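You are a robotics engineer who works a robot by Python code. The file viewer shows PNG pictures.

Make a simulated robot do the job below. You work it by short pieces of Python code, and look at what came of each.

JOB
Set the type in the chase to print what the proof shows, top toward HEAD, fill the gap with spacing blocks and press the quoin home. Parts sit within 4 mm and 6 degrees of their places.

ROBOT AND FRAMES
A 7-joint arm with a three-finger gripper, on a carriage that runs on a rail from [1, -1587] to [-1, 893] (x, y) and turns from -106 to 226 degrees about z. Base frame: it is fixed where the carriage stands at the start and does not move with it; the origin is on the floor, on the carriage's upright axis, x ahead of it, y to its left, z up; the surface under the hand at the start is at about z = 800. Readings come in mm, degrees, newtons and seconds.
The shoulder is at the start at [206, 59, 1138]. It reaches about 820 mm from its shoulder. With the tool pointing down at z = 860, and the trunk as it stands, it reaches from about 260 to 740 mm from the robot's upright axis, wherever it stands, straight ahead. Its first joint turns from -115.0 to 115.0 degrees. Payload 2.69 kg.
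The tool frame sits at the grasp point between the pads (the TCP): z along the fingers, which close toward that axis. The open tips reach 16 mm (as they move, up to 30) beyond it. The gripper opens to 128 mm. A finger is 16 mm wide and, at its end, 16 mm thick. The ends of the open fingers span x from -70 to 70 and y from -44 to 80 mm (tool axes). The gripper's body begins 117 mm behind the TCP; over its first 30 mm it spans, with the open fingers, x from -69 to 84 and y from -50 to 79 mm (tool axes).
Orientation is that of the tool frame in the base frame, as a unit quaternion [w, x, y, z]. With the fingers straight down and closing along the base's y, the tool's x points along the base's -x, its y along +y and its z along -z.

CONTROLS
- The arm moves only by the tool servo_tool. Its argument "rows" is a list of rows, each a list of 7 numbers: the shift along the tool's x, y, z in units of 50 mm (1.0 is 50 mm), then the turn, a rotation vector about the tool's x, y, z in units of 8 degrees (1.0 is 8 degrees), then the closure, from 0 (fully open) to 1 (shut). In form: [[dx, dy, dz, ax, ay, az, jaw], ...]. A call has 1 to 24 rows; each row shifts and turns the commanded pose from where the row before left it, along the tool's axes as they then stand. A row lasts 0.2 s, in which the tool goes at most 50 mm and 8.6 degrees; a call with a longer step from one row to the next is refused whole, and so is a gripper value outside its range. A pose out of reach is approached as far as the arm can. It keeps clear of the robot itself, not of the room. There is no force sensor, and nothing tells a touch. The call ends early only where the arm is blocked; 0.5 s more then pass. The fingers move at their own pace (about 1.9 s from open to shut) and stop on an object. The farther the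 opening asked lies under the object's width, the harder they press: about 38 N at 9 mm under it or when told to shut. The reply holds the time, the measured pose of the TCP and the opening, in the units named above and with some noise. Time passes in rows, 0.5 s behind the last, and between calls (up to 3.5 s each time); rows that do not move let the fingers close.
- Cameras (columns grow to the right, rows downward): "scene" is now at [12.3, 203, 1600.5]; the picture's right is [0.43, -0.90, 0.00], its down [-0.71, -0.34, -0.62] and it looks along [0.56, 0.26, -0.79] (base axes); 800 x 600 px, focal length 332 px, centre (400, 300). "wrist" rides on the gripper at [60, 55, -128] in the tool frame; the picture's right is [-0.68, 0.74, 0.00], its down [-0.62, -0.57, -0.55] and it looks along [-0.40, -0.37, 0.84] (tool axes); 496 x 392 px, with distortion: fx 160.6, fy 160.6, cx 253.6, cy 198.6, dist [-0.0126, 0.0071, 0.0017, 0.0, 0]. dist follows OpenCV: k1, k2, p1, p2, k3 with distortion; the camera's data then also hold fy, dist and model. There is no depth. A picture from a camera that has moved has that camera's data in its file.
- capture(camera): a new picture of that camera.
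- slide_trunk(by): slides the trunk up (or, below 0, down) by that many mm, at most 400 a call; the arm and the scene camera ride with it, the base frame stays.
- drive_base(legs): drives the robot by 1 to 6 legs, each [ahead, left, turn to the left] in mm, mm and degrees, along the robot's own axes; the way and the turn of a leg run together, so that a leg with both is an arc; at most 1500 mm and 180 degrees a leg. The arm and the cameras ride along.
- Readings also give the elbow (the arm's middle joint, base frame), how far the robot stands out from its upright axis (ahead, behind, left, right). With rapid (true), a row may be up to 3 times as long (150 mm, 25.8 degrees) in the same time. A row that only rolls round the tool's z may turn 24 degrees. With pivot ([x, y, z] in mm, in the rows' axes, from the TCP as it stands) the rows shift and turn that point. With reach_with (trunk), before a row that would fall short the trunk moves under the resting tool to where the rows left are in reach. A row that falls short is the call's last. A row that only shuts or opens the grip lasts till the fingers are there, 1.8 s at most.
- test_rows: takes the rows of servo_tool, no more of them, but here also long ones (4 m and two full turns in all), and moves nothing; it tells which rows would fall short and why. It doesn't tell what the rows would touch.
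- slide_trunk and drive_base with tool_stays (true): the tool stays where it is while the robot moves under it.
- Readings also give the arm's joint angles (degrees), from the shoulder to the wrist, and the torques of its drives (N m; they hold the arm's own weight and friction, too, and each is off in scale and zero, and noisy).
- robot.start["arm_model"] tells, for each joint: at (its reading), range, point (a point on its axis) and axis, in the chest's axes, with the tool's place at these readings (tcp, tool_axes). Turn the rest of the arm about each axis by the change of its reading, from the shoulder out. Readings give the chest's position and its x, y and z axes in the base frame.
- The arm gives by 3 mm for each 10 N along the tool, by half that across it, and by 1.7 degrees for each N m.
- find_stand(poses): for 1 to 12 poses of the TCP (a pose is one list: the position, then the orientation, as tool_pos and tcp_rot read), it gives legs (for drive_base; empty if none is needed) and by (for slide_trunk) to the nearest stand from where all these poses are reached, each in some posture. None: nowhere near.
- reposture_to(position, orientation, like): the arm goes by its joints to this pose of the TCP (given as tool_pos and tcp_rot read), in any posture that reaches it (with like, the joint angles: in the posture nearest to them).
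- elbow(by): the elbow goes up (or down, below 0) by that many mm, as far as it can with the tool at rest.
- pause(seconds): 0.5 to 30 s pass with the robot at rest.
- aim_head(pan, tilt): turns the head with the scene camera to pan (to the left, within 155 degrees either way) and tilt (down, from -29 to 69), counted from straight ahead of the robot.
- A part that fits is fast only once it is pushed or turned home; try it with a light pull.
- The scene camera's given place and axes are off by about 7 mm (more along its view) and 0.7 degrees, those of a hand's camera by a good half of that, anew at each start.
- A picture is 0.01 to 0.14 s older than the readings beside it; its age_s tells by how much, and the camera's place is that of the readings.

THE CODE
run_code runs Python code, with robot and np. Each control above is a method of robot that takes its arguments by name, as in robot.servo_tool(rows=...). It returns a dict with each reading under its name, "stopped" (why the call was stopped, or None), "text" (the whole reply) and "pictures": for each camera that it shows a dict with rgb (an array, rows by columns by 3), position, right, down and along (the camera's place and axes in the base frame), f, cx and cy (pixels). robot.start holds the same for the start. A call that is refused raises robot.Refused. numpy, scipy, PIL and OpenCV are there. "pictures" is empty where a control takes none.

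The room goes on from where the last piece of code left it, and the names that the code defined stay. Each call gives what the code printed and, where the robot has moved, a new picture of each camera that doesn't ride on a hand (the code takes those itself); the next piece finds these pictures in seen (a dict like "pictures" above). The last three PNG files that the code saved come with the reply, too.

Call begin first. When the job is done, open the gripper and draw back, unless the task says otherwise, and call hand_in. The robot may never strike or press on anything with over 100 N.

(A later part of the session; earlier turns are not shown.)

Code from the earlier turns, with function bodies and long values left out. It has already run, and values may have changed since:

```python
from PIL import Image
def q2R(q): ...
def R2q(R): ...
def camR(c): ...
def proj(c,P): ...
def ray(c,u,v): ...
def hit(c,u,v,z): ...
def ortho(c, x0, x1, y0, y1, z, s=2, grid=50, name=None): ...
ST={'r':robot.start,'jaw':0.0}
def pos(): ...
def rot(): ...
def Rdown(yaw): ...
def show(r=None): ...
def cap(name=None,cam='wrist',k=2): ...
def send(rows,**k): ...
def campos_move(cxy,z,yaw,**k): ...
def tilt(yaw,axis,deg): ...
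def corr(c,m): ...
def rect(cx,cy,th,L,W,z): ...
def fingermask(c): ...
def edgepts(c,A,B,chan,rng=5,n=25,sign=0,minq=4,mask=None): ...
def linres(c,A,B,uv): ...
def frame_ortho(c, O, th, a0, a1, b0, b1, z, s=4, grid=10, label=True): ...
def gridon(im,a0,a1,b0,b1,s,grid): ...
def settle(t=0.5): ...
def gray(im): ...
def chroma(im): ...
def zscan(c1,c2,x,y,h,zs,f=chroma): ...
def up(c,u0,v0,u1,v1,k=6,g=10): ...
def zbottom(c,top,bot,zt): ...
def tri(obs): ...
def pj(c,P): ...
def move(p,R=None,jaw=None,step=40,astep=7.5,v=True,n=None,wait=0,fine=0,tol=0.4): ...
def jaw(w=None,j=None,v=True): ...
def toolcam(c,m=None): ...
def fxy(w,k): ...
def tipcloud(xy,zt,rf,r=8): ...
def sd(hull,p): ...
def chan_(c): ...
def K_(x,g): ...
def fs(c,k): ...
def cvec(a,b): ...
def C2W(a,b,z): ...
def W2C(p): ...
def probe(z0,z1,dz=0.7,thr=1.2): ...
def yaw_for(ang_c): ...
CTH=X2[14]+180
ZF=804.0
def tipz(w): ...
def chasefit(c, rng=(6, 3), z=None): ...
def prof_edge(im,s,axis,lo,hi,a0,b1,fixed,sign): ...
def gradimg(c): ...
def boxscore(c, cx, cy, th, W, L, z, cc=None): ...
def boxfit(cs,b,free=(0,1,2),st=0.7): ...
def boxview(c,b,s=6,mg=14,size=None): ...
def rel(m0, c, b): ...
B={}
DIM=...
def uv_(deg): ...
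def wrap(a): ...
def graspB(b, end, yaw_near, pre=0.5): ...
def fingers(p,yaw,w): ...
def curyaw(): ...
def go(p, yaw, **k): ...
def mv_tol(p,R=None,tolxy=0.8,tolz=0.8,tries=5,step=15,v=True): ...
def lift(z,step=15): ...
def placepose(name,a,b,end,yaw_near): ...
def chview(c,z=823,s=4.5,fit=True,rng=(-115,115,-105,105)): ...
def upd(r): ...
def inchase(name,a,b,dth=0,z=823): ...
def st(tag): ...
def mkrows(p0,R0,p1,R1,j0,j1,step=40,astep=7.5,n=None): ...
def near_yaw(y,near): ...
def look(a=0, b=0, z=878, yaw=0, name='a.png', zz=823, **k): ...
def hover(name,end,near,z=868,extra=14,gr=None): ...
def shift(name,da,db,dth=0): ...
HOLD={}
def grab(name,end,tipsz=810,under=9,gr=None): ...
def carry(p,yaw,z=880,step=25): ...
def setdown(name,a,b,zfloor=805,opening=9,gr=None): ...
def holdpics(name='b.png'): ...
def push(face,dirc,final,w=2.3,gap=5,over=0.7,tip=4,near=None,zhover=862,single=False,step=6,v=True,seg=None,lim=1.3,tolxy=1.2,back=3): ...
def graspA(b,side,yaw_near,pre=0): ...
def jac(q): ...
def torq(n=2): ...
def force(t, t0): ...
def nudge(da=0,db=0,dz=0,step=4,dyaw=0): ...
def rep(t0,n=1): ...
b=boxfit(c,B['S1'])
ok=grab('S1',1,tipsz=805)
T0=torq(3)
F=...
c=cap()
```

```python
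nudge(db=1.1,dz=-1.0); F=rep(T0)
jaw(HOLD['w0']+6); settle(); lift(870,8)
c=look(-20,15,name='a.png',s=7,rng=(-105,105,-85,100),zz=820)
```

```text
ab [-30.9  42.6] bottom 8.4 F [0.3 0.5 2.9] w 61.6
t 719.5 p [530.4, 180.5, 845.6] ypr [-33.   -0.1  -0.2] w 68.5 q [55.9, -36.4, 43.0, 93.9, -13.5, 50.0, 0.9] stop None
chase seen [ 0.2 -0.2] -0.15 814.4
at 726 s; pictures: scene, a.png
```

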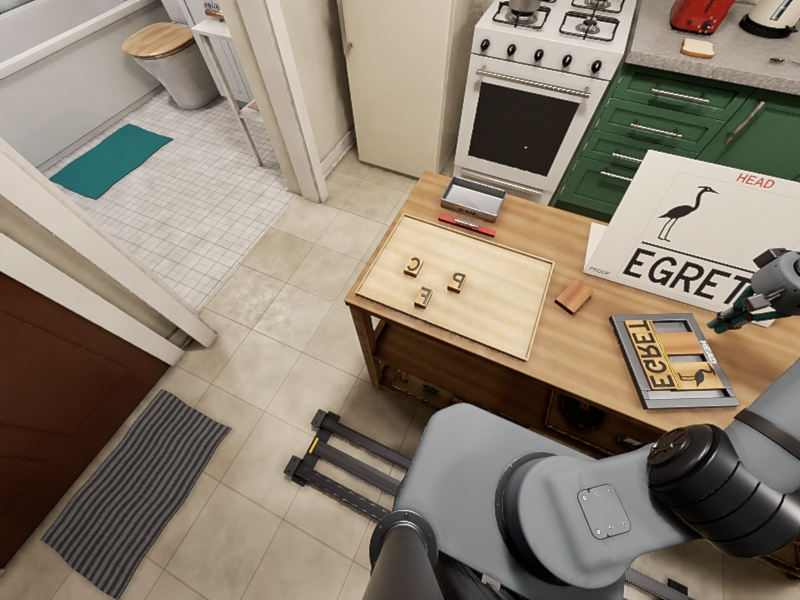

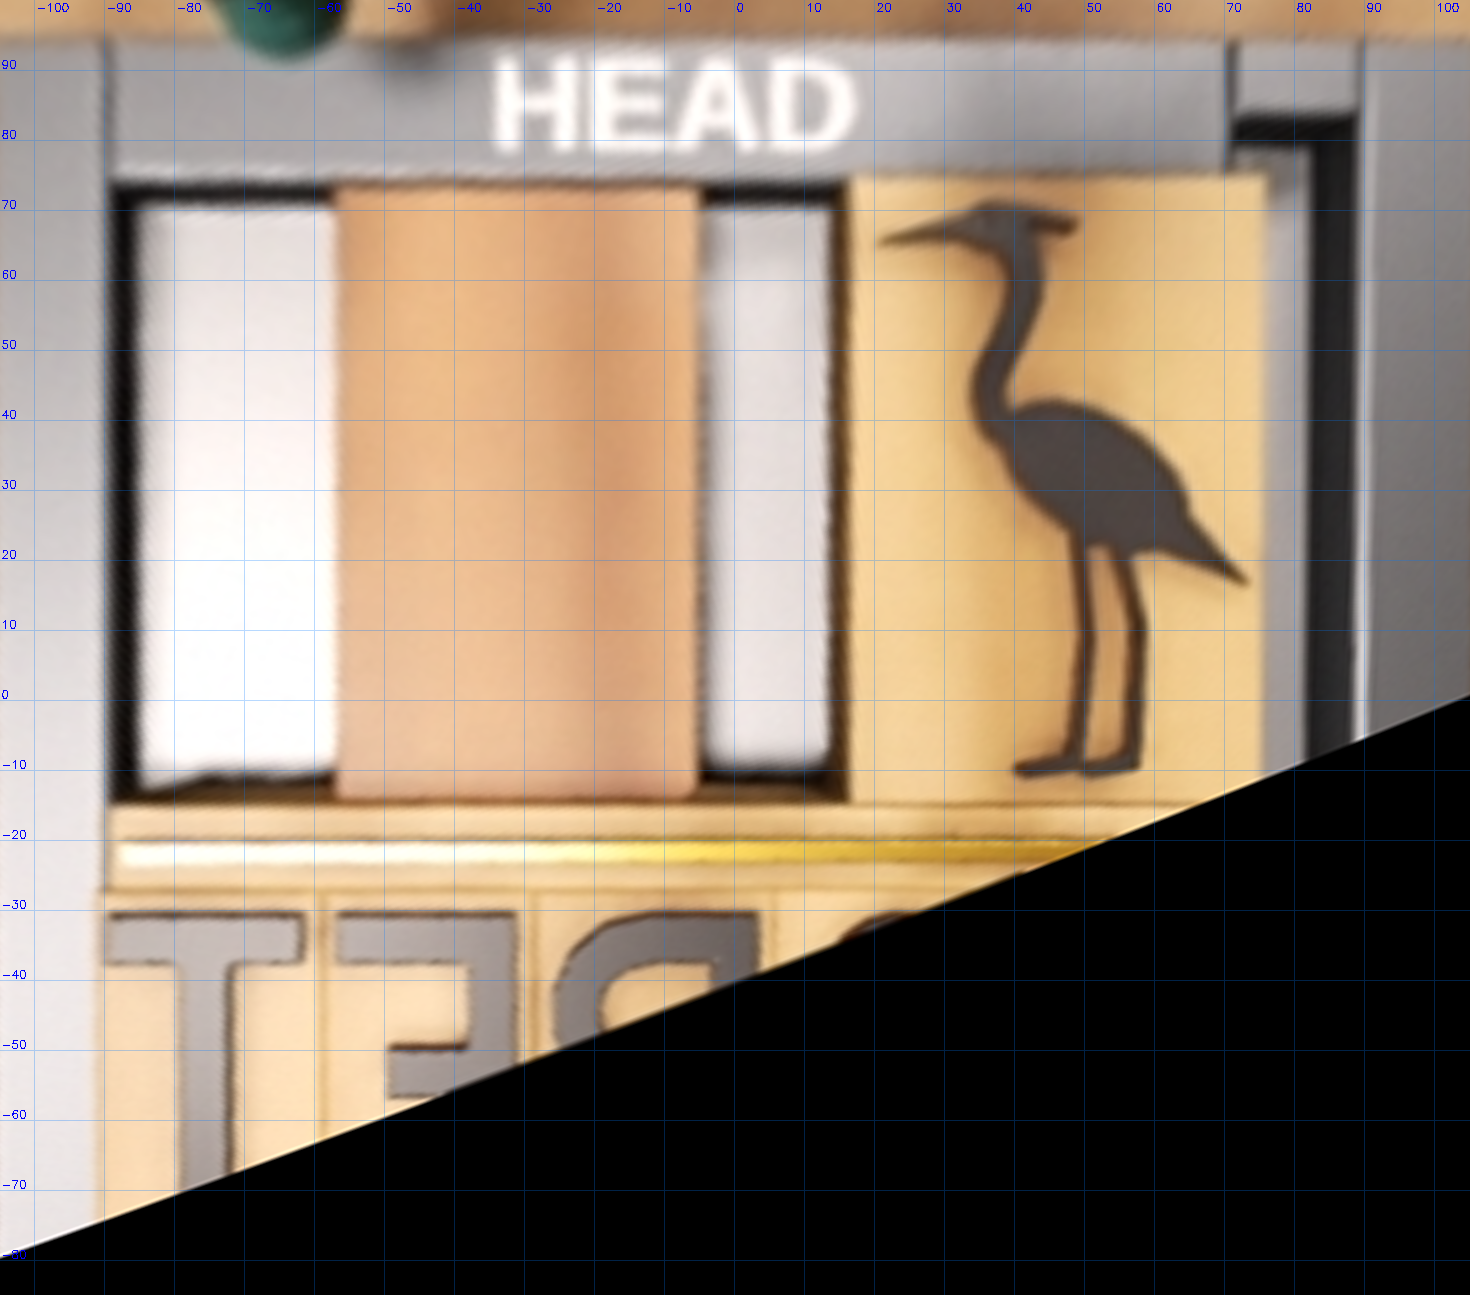

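```python
push((-56.8,29.8),0,21.8,near=-30,over=0,gap=1.2,tip=6.5,seg=4,tolxy=0.9)
c=look(-20,15,name='b.png',s=7,rng=(-105,105,-85,100),zz=820)
c=hover('S2',1,0,z=860,extra=14); b=boxfit(c,B['S2']); print(b-B['S2'])
```

```text
push 0 start err [-0.6 -0.4] face ends at [-34.8  30.4] aim [-35.   29.8] z 837.1 dtorque [ 0.2  -0.15  0.42  0.02 -0.03  0.01  0.02]
chase seen [-0.1  0.3] -0.06 815.6
t 749.4 p [572.9, 423.4, 859.7] ypr [ 6.7  0.  -0.1] w 76.5 q [42.9, -54.7, 41.5, 92.9, -14.4, 53.3, -8.7] stop None
   err [ 0.5  0.2 -0.3] tries 0
[-0.65138573  1.19205727  0.05560451  0.          0.          0.        ]
at 749 s; pictures: scene, b.png, a.png
```

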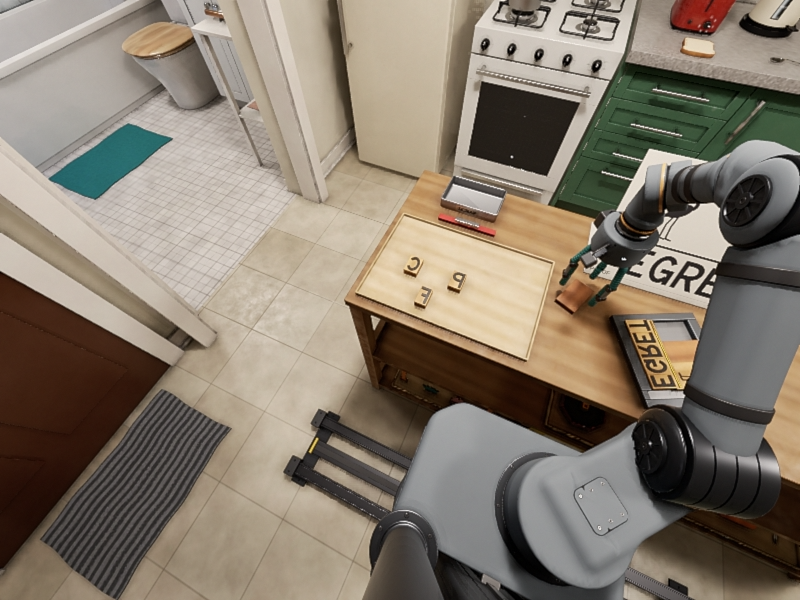

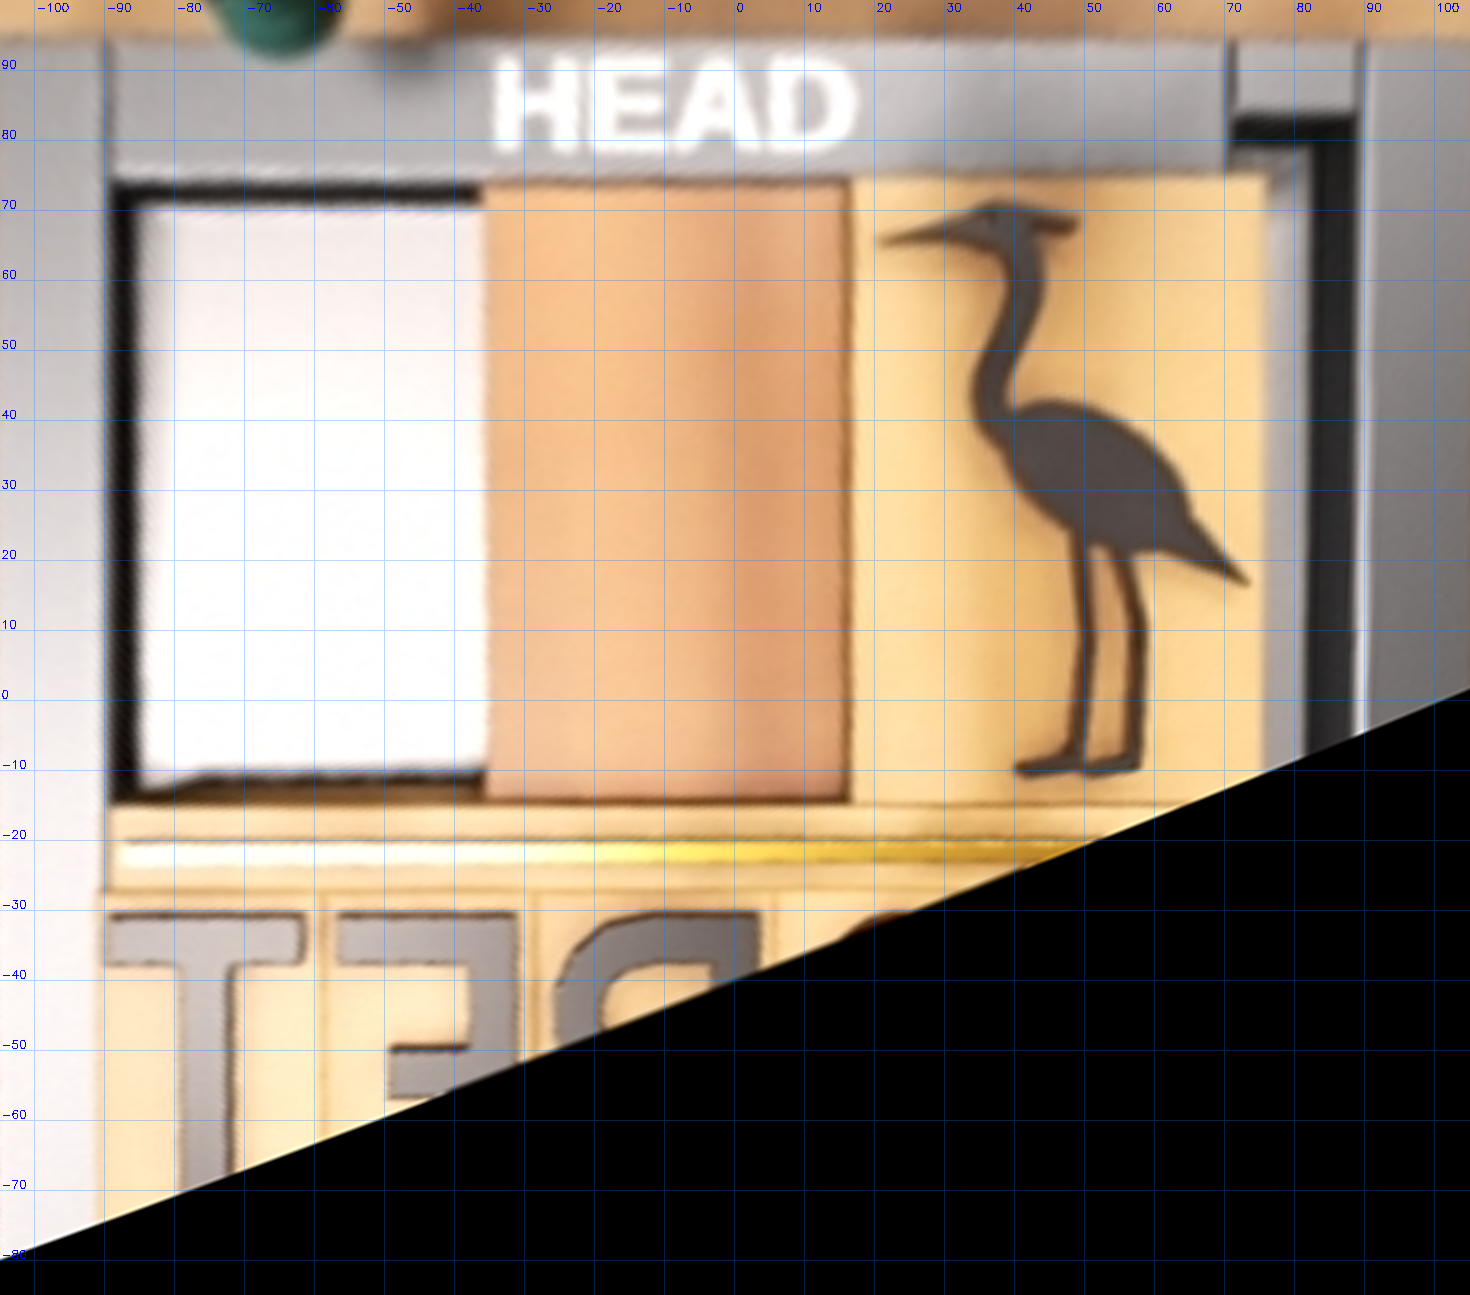

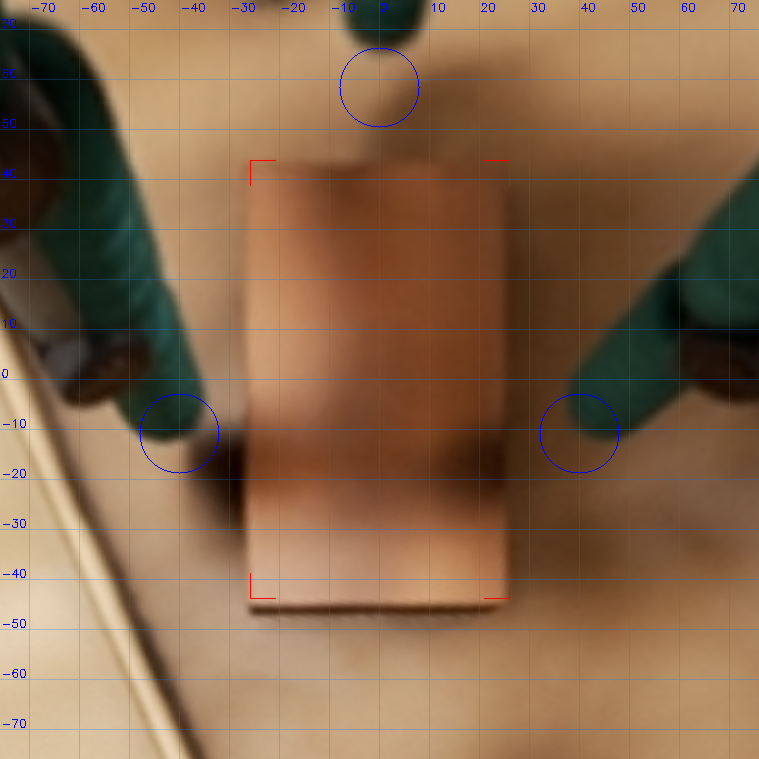

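```python
B['S2'][:3]=b[:3]
ok=grab('S2',1,tipsz=806.3)
if ok:
    yaw=wrap(HOLD['yaw']+CTH-HOLD['th'])
    p,yaw,w=placepose('S2',-62.5,33,1,yaw); print(p,yaw,w)
    HOLD['zf']=HOLD['z']-800.3+ZF
    if carry(p,yaw,z=HOLD['zf']+31,step=12):
        mv_tol([*p,HOLD['zf']+24],yaw,step=8,tolz=1.2,tolxy=1.2); c=cap('w.png'); HOLD['c2']=c
        zb=pos()[2]-HOLD['zf']; print('bottom above floor',zb)
        Image.fromarray(np.hstack([chview(c,820,s=6,rng=(-115,15,-50,100)),chview(c,820.5+zb,s=6,rng=(-115,15,-50,100))])).save('a.png')
```

```text
grab S2 expected 62.3 got 61.7 at [-1.1  0.3  0.5]
lifted w 61.7
[561.08620103 191.92794149] -33.57661737056242 62.28869650211324
t 766.5 p [561.4, 191.9, 863.6] ypr [-33.5   0.   -0.3] w 61.7 q [55.5, -38.5, 45.6, 83.9, -16.0, 59.1, 1.0] stop None
   err [ 0.3 -0.   0. ] tries 1
bottom above floor 24.0
chase seen [-0.5  0.4] -0.12 816.3
chase seen [-0.5  0.4] -0.12 816.3
at 766 s; pictures: scene, w.png, a.png
```

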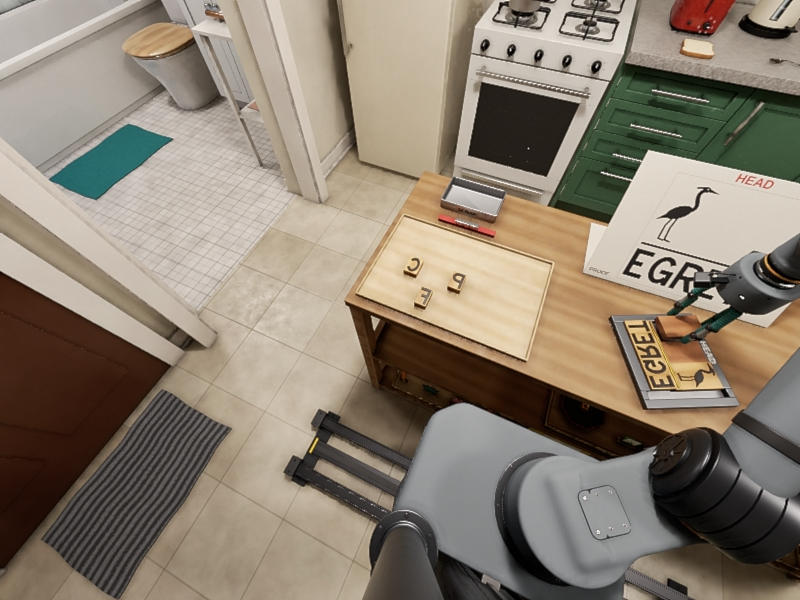

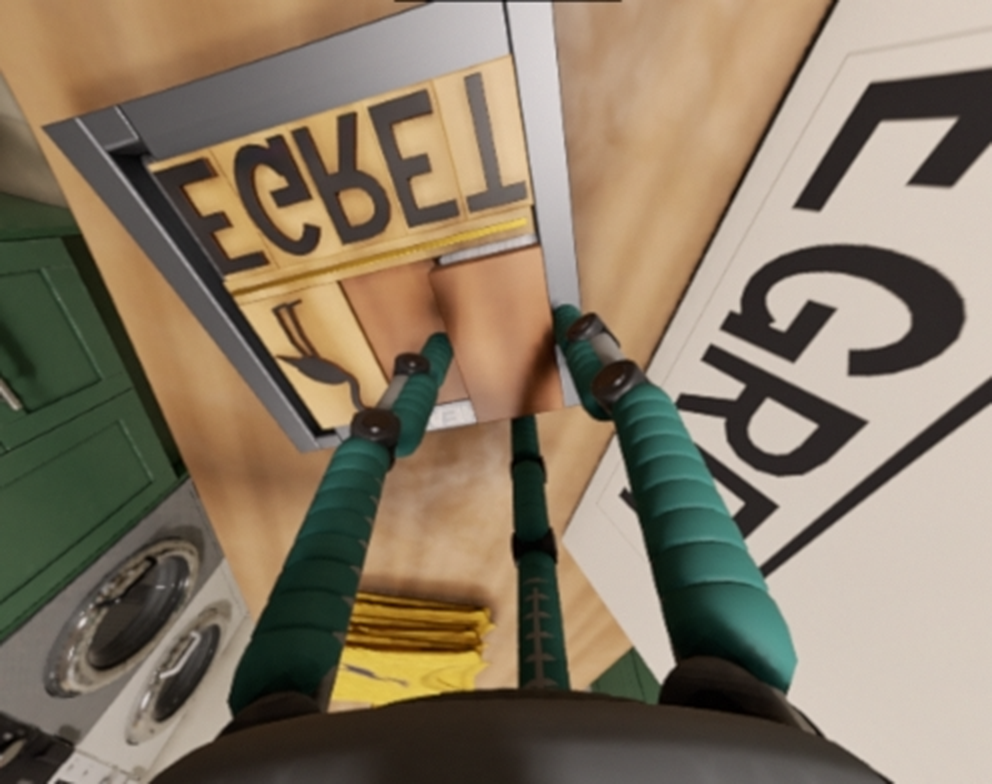

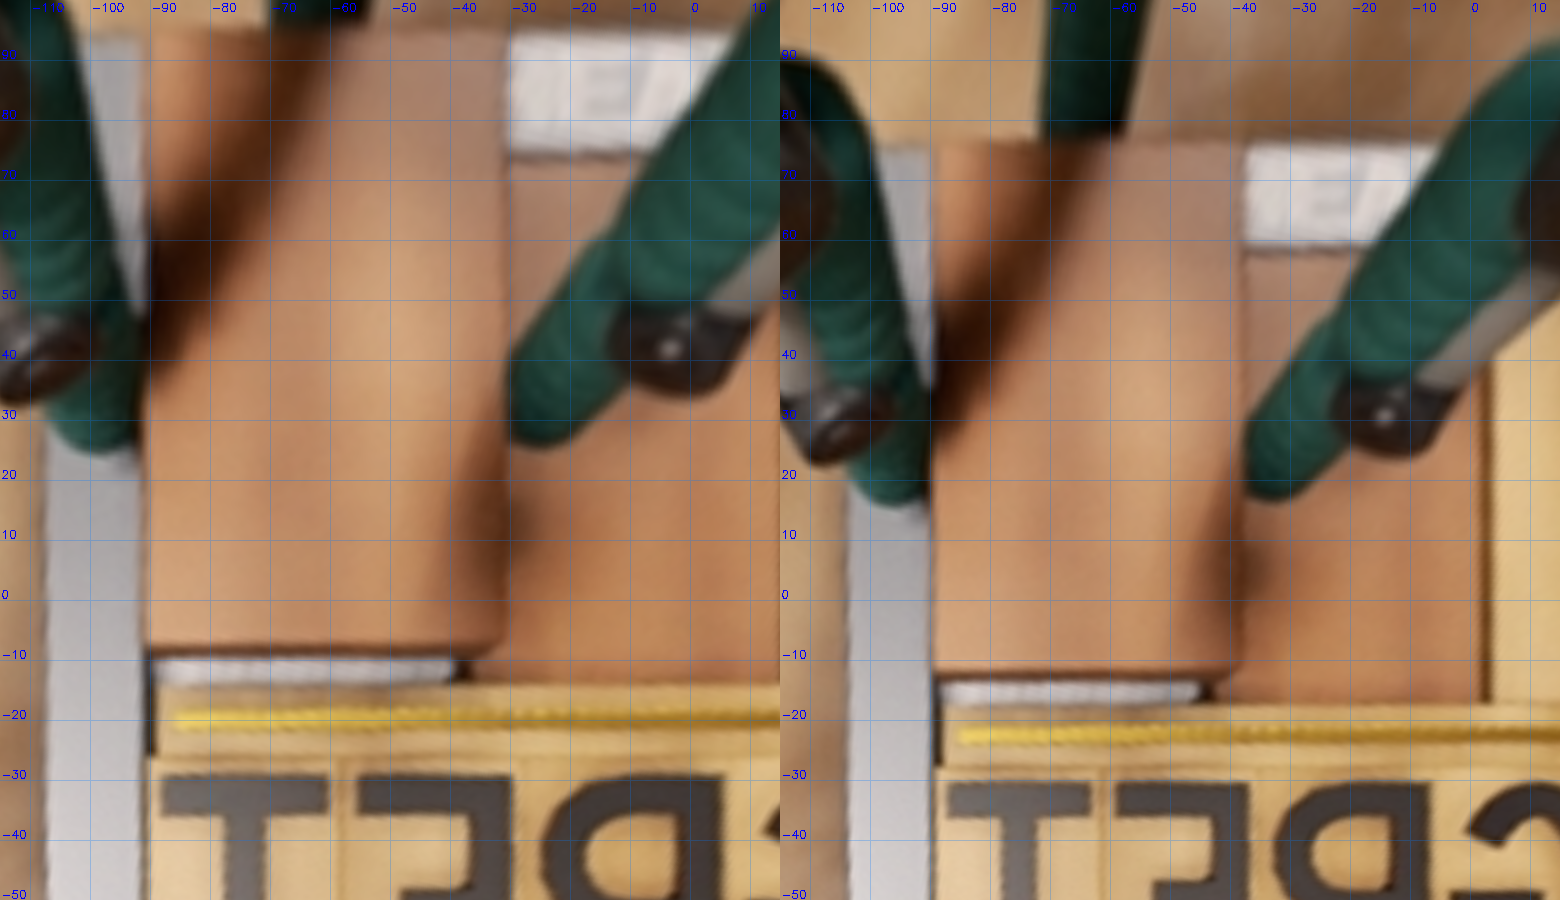

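```python
nudge(da=0.8); T0=torq(3); nudge(dz=-5); rep(T0)
for i in range(3):
    nudge(dz=-1.2); F=rep(T0)
    if F[2]>3: break
if F[2]<=3:
    for i in range(8):
        nudge(db=-0.7); F=rep(T0)
        if F[1]>1.1: break
    if F[1]>1.1:
        for i in range(8):
            nudge(dz=-1.0); F=rep(T0)
            if F[2]>4.2 or pos()[2]<849.3: break
c=cap(); Image.fromarray(np.hstack([chview(c,820,s=6,rng=(-115,15,-50,100)),chview(c,820.5+pos()[2]-HOLD['zf'],s=6,rng=(-115,15,-50,100))])).save('a.png')
```

```text
ab [-61.6  44.8] bottom 18.1 F [-0.1  0.1 -0.7] w 61.7
ab [-60.5  46.6] bottom 17.9 F [-0.1  0.1 -0.5] w 61.7
ab [-62.4  45.6] bottom 15.3 F [-0.2  0.  -0.4] w 61.7
ab [-61.2  46. ] bottom 15.1 F [-0.2  0.1 -0.5] w 61.7
ab [-61.7  44.8] bottom 14.6 F [ 0.1 -0.   0.5] w 61.7
ab [-62.7  44.2] bottom 14.5 F [-0.  -0.   0.1] w 61.7
ab [-61.6  43.2] bottom 15.1 F [0.1 0.1 0.3] w 61.7
ab [-61.6  43.1] bottom 15.1 F [0.1 0.1 0.3] w 61.7
ab [-61.8  43.1] bottom 15.4 F [-0.3  1.3 -0.2] w 61.7
ab [-62.1  42.3] bottom 14.6 F [-0.1  2.6  0.5] w 61.7
ab [-61.9  42.5] bottom 11.7 F [-0.1  2.8  1.4] w 61.7
ab [-62.4  42.1] bottom 12.1 F [0.  2.7 1.7] w 61.7
ab [-61.4  42.4] bottom 10.3 F [-0.1  2.6  1.5] w 61.7
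ab [-60.3  41.9] bottom 10.1 F [-0.2  2.6  1.2] w 61.7
ab [-61.8  41.8] bottom 10.6 F [-0.3  2.6  1.4] w 61.7
ab [-61.6  41.9] bottom 8.7 F [1.3 2.6 2.1] w 61.7
chase seen [0.2 0.2] -0.25 817.3
chase seen [0.2 0.2] -0.25 817.3
at 785 s; pictures: scene, a.png
```

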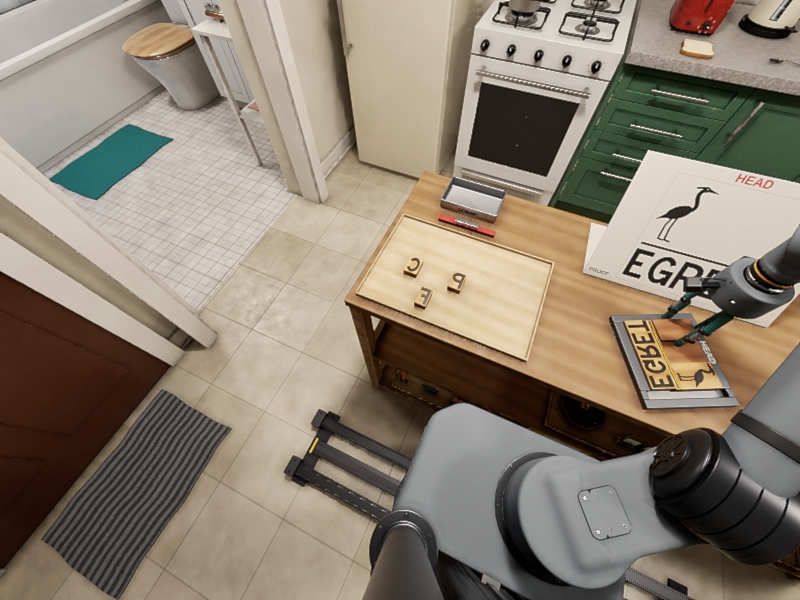

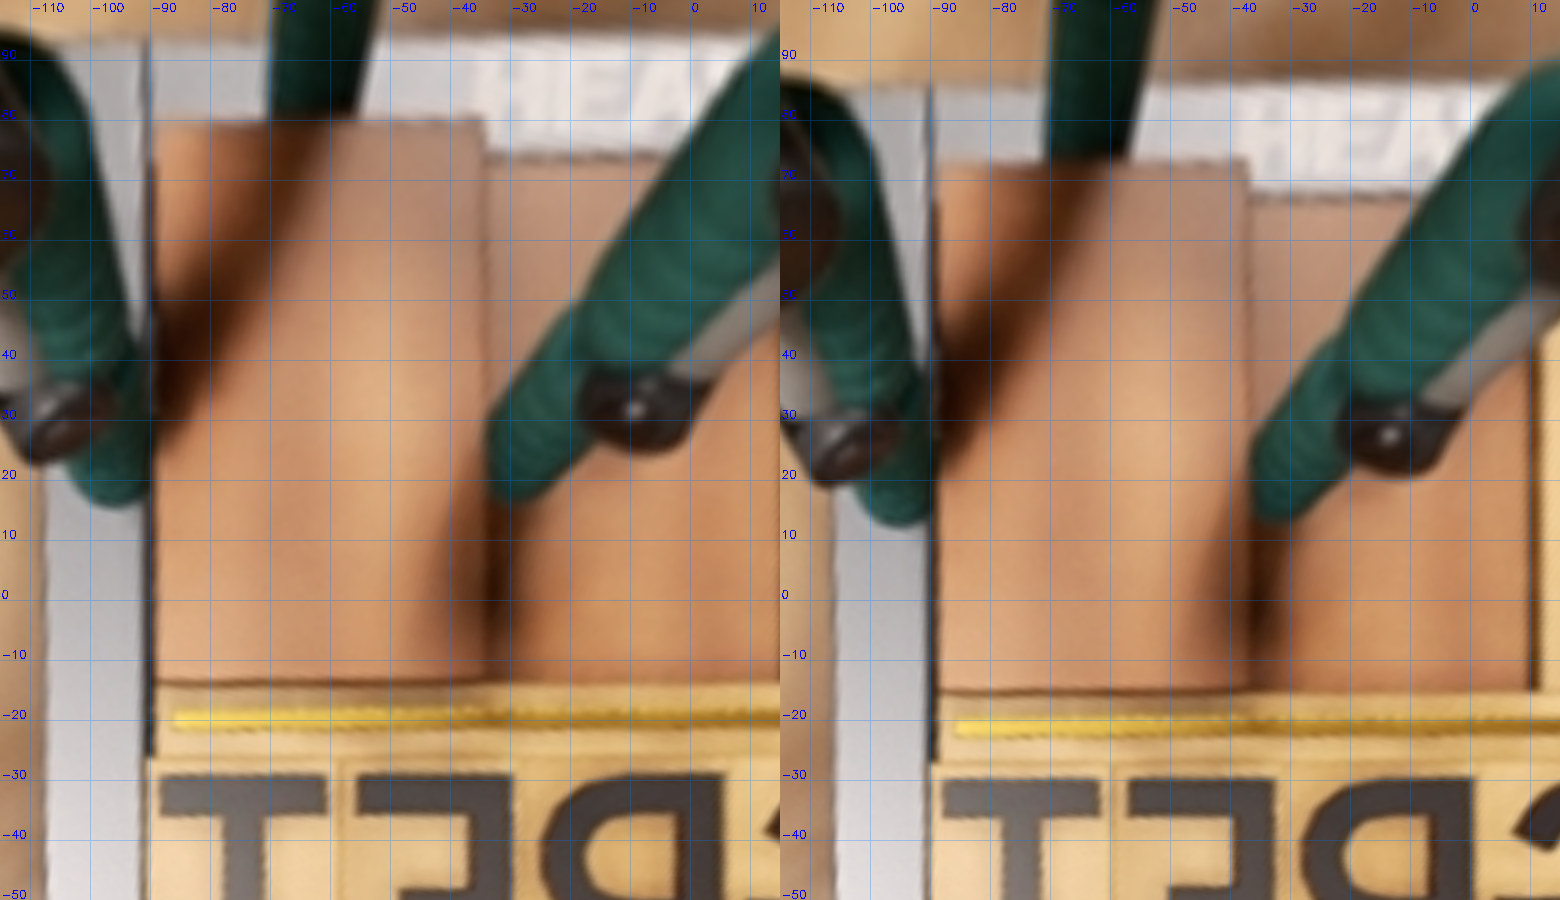

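```python
nudge(db=1.2,dz=0.8); F=rep(T0)
jaw(HOLD['w0']+7); settle(); lift(872,8)
c=look(0,15,name='a.png',s=7,rng=(-105,105,-85,100),zz=820)
```

```text
ab [-61.5  41.9] bottom 8.8 F [0.4 1.1 1. ] w 61.7
t 785.9 p [558.4, 195.2, 848.3] ypr [-34.1   0.2  -0.3] w 69.2 q [55.8, -39.2, 47.0, 85.5, -15.1, 55.8, 2.8] stop None
chase seen [1.6 0. ] -0.02 815.8
at 793 s; pictures: scene, a.png
```

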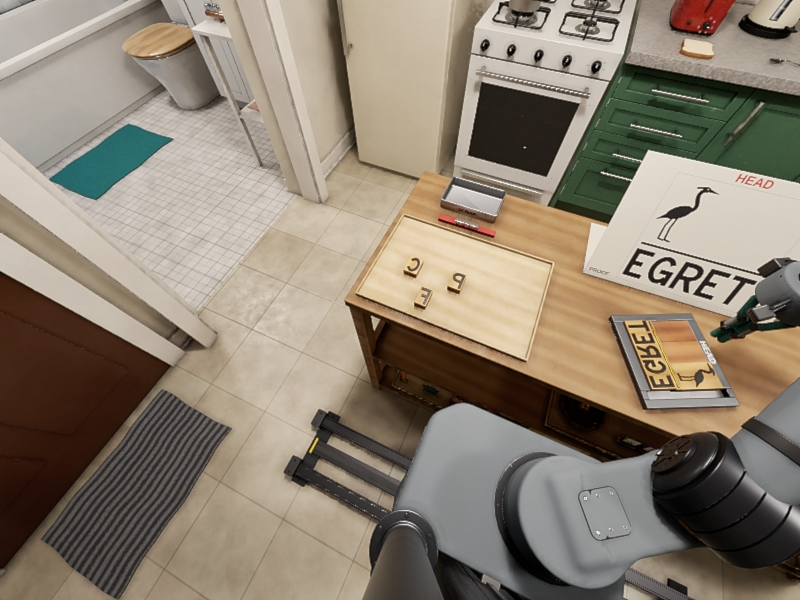

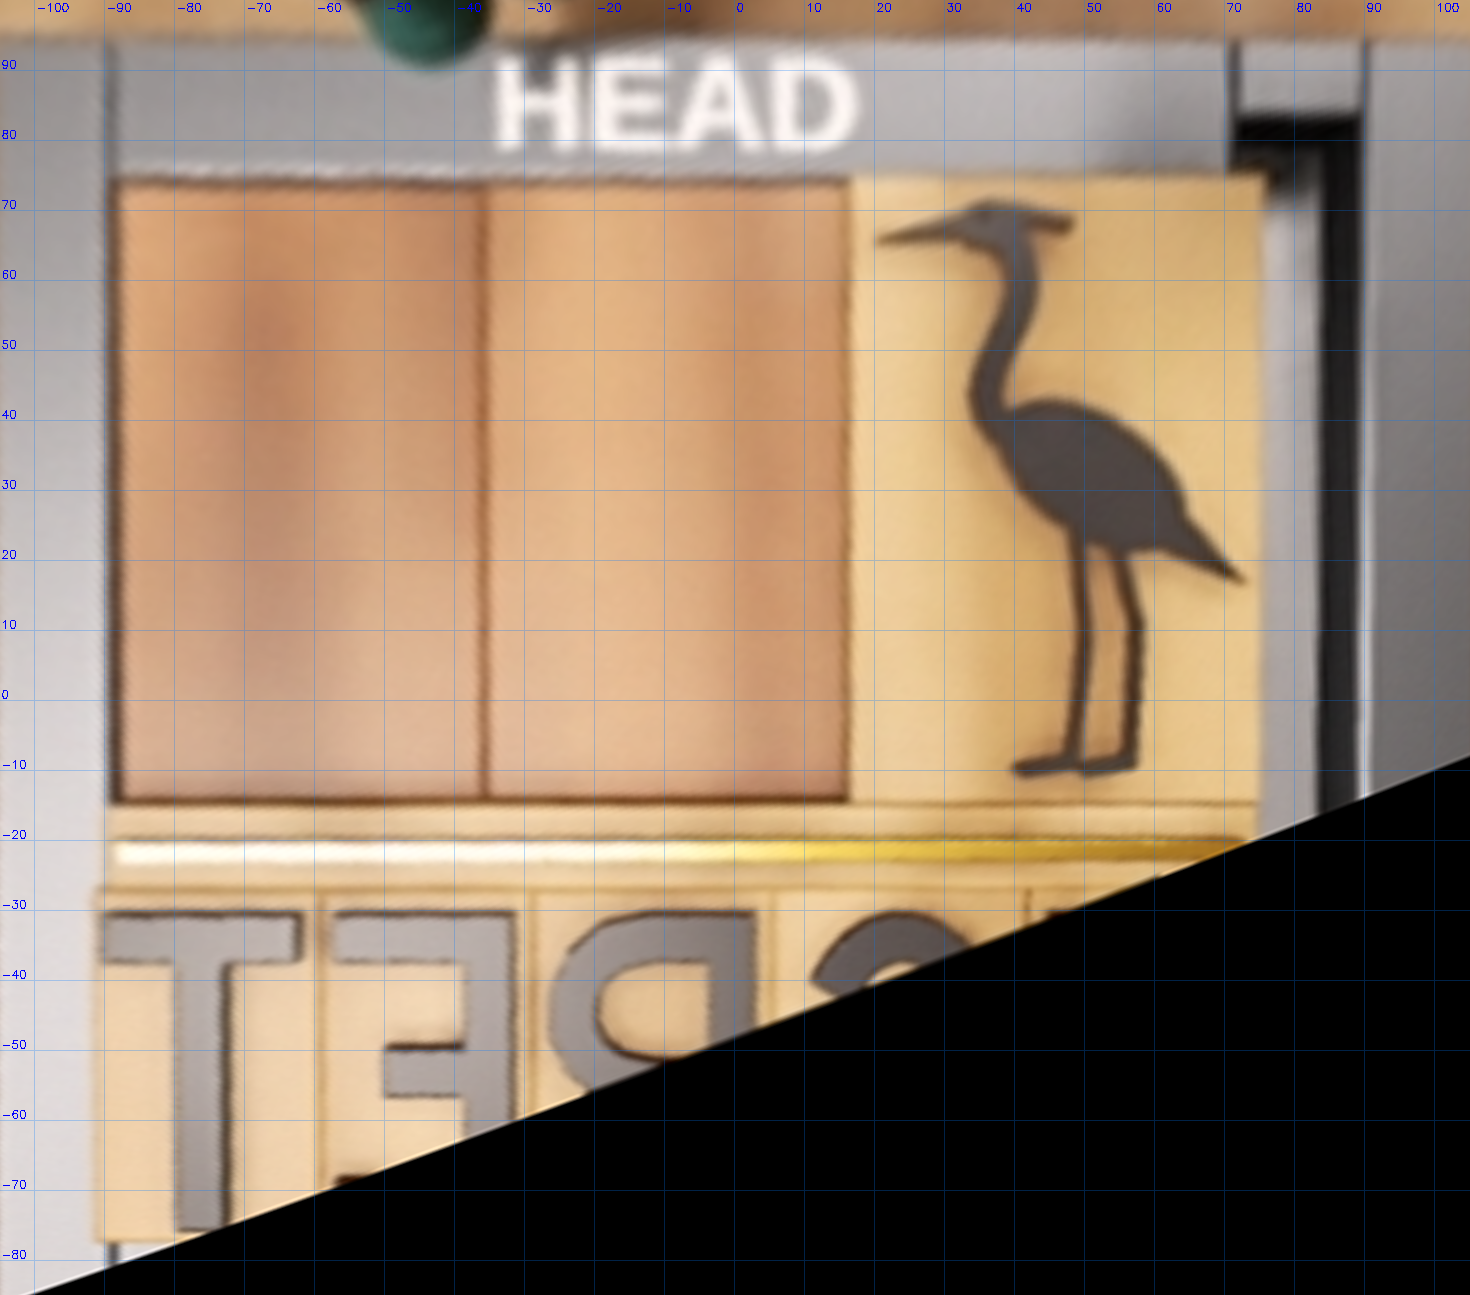

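```python
def squeeze(face,tip=11.0,gap=2.2,w=32,fmax=4.5,maxd=9):
    rho=w/2+8; off=rho+8; y=near_yaw(CTH+180-90,0); z=ZF+tip+tipz(w)
    s=np.array(face)+[off+gap,0]
    lift(max(ST['cp'][2],864))
    if abs((1-ST['jaw'])*128-w)>3: jaw(w,v=False)
    go(C2W(*s,ST['cp'][2]),y,v=False); mv_tol(C2W(*s,858),v=False,tolxy=1.0,tolz=1.5)
    t0=torq(2); nudge(dz=z+3-858,step=5); nudge(dz=-3); F=force(torq(1),t0); print('down',F,pos()[2])
    d=0
    while d<maxd and F[0]<fmax and F[2]<6:
        nudge(da=-1); d+=1; F=force(torq(1),t0); print('  ',d,'face',np.round(W2C(pos())-[off,0],1),F)
    nudge(da=3.5); lift(864,8)
squeeze((74,30))
squeeze((73.3,-19.8))
squeeze((71.3,-50))
c=look(60,0,name='a.png',s=7,rng=(-105,112,-100,100),zz=823,yaw=-110)
```

```text
down [-0.5  0.1  3.7] 846.6
   1 face [74.7 29.5] [-0.4 -0.   4. ]
   2 face [74.7 29.5] [-0.1  0.1  3.2]
   3 face [72.2 28.9] [0.  0.4 2.7]
   4 face [73.3 28.7] [0.7 0.4 2. ]
   5 face [73.3 28.7] [1.6 0.6 3.2]
   6 face [73.2 28.8] [3.3 0.7 3.4]
   7 face [73.1 28.7] [5.1 0.8 3.6]
down [-1.4 -0.   0.3] 843.6
   1 face [ 74.9 -20.7] [-0.6  0.1 -0.5]
   2 face [ 73.8 -19.3] [ 0.2 -0.  -0.5]
   3 face [ 72.8 -20.7] [ 1.1 -0.2 -0.2]
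   4 face [ 72.7 -20.7] [ 2.5 -0.3  0.5]
   5 face [ 72.5 -20.8] [ 4.2 -0.6 -0.1]
   6 face [ 72.4 -20.8] [ 5.8 -0.4 -0.3]
down [-0.2  0.   0.7] 844.0
   1 face [ 72.1 -50. ] [-0.3 -0.   0.1]
   2 face [ 71.7 -50. ] [ 1.6 -0.3  0.1]
   3 face [ 71.5 -50. ] [4.2 0.2 0.8]
   4 face [ 72.2 -49.8] [6.1 0.2 0.4]
chase seen [-1.5 -0.6] 0.07 816.3
at 849 s; pictures: scene, a.png
```

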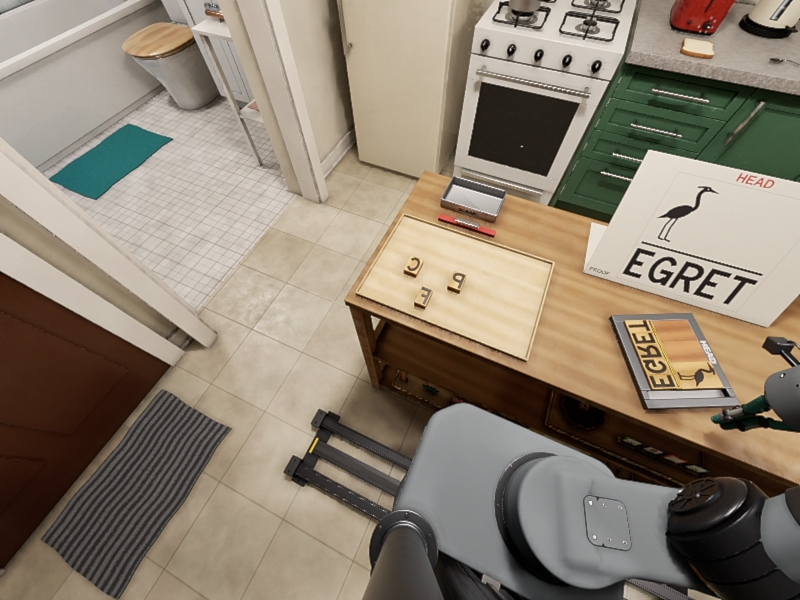

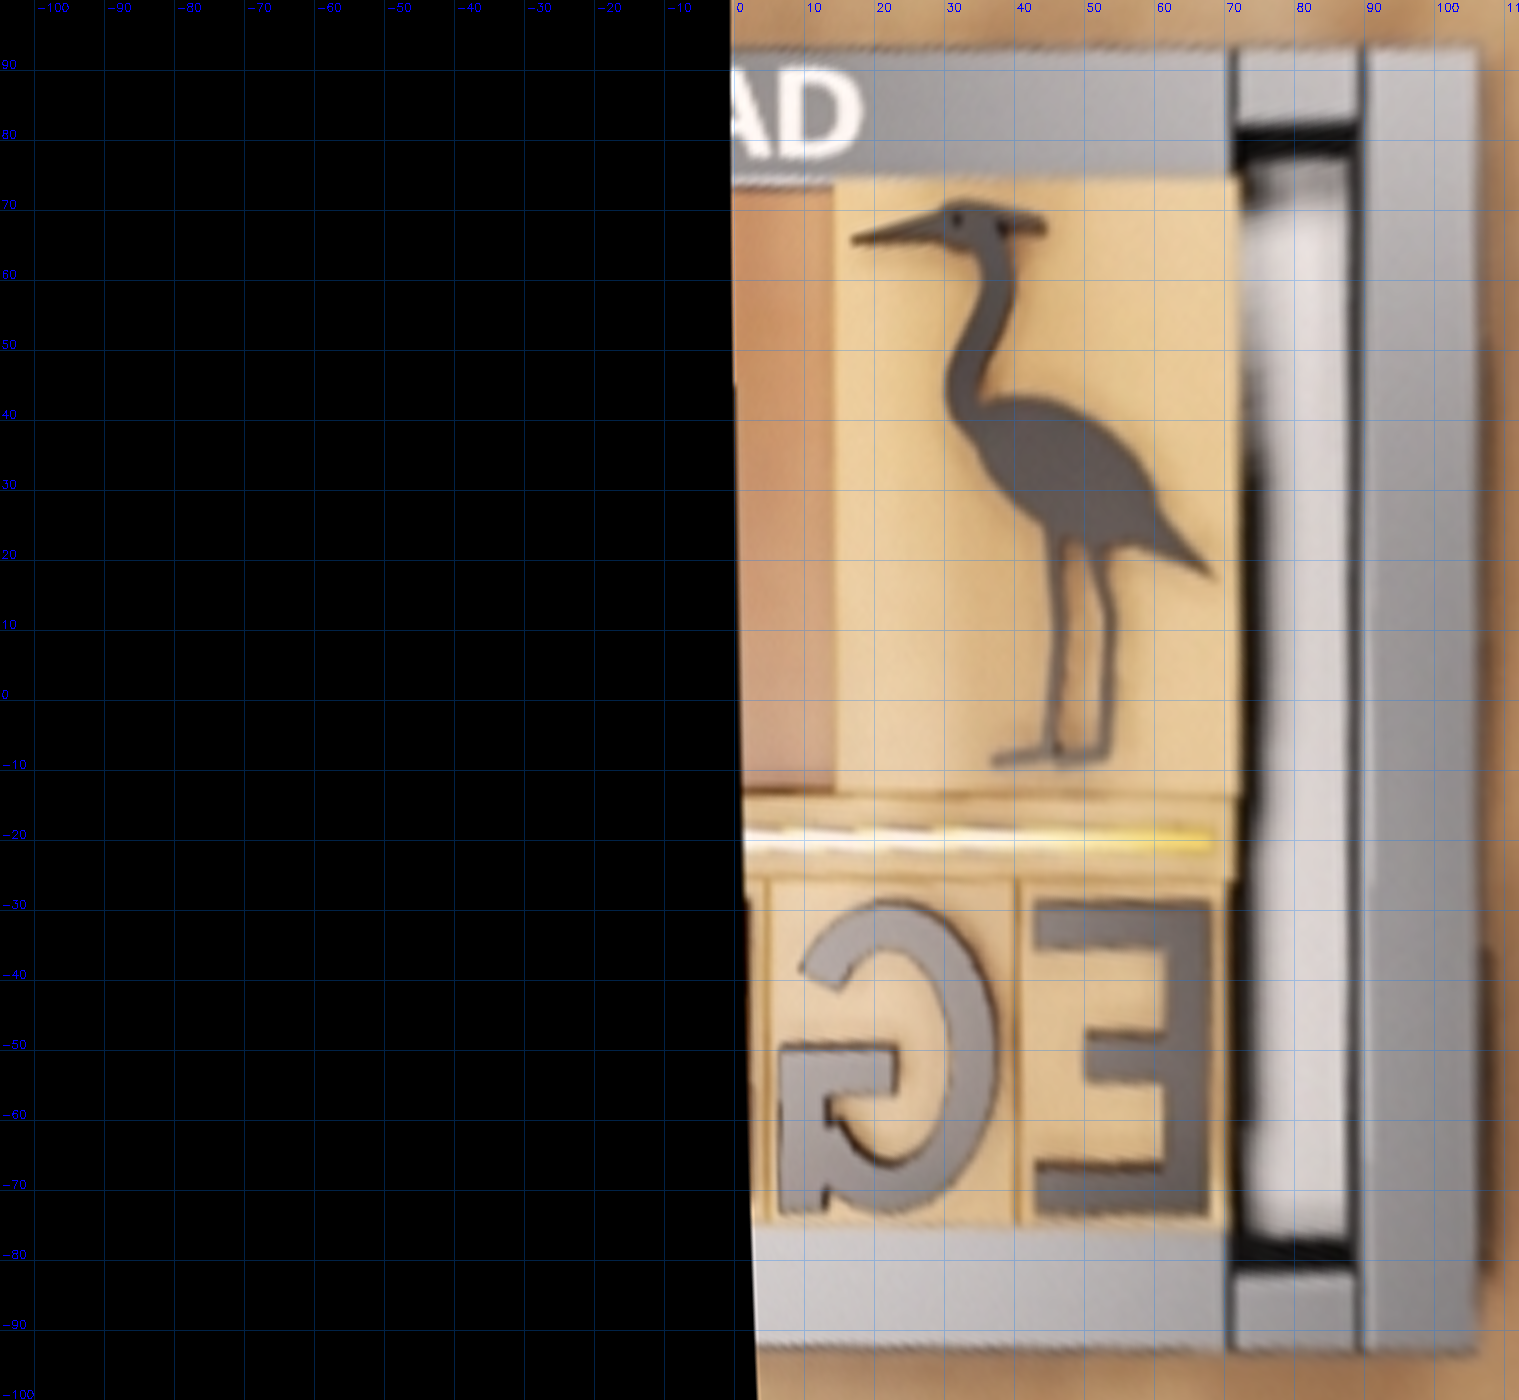

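```python
c=look(-80,0,name=None,yaw=-30,z=872)
Image.fromarray(np.hstack([chview(c,820,s=8,rng=(-112,25,-50,90)),up(c,200,20,340,160,k=8,g=1000)])).save('a.png')
```

```text
chase seen [0.9 0.8] -0.53 815.2
at 853 s; pictures: scene
```

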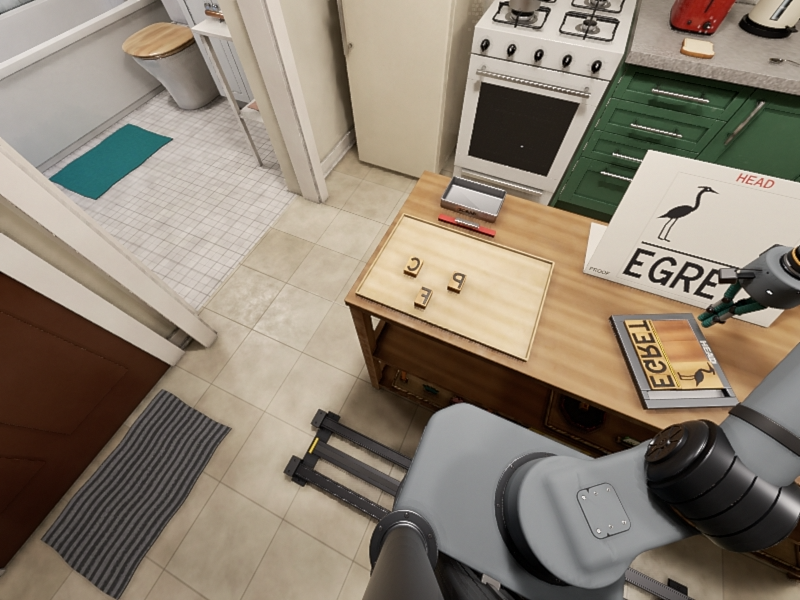

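```python
Image.fromarray(chview(c,820,s=8,rng=(-112,25,-50,90))).save('a.png')
Image.fromarray(up(c,200,20,340,160,k=7,g=1000)).save('b.png')
```

```text
chase seen [0.9 0.8] -0.53 815.2
at 853 s; pictures: a.png, b.png
```

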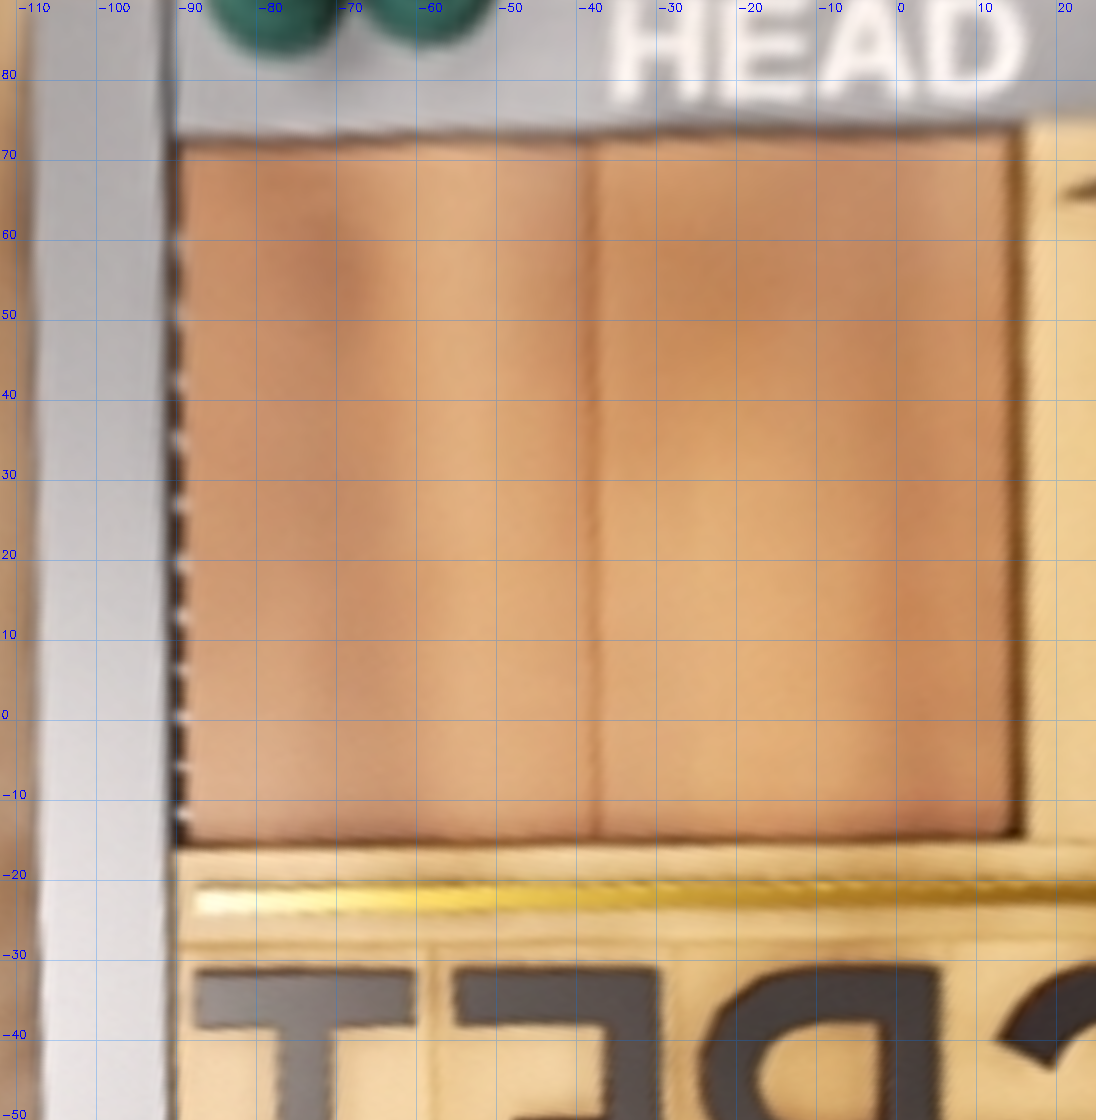

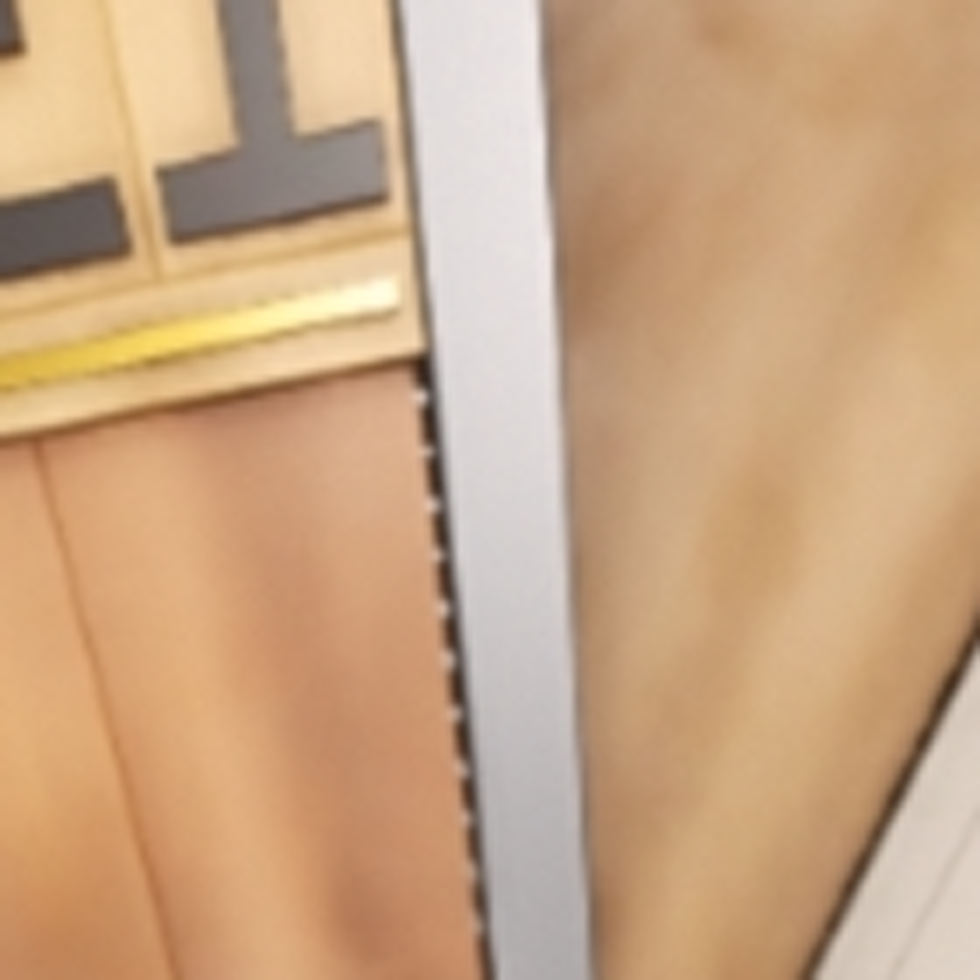

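```python
squeeze((72.3,30),gap=1.5,w=40,fmax=6)
c=look(-80,0,name=None,yaw=-30,z=872)
Image.fromarray(up(c,200,20,340,160,k=6,g=1000)).save('b.png')
c=look(72,0,name='a.png',s=7,rng=(10,112,-100,100),zz=823,yaw=-110)
```

```text
down [-0.2 -0.1 -0.2] 844.9
   1 face [72.2 30.6] [ 0.9 -0.1 -0.3]
   2 face [71.8 30.1] [ 0.8 -0.1 -0.2]
   3 face [71.5 29.9] [ 0.8 -0.1 -0.4]
   4 face [69.4 29.8] [ 0.7 -0.  -0.8]
   5 face [69.  30.2] [ 0.7 -0.2 -0. ]
   6 face [67.9 31.1] [ 0.8 -0.2 -0.3]
   7 face [66.9 29.8] [ 2.5 -0.5 -0.1]
   8 face [66.7 29.8] [ 3.7 -0.3  0.4]
   9 face [66.6 29.7] [ 5.1 -0.3  0.7]
chase seen [ 0.  -1.2] 0.1 815.7
at 884 s; pictures: scene, b.png, a.png
```

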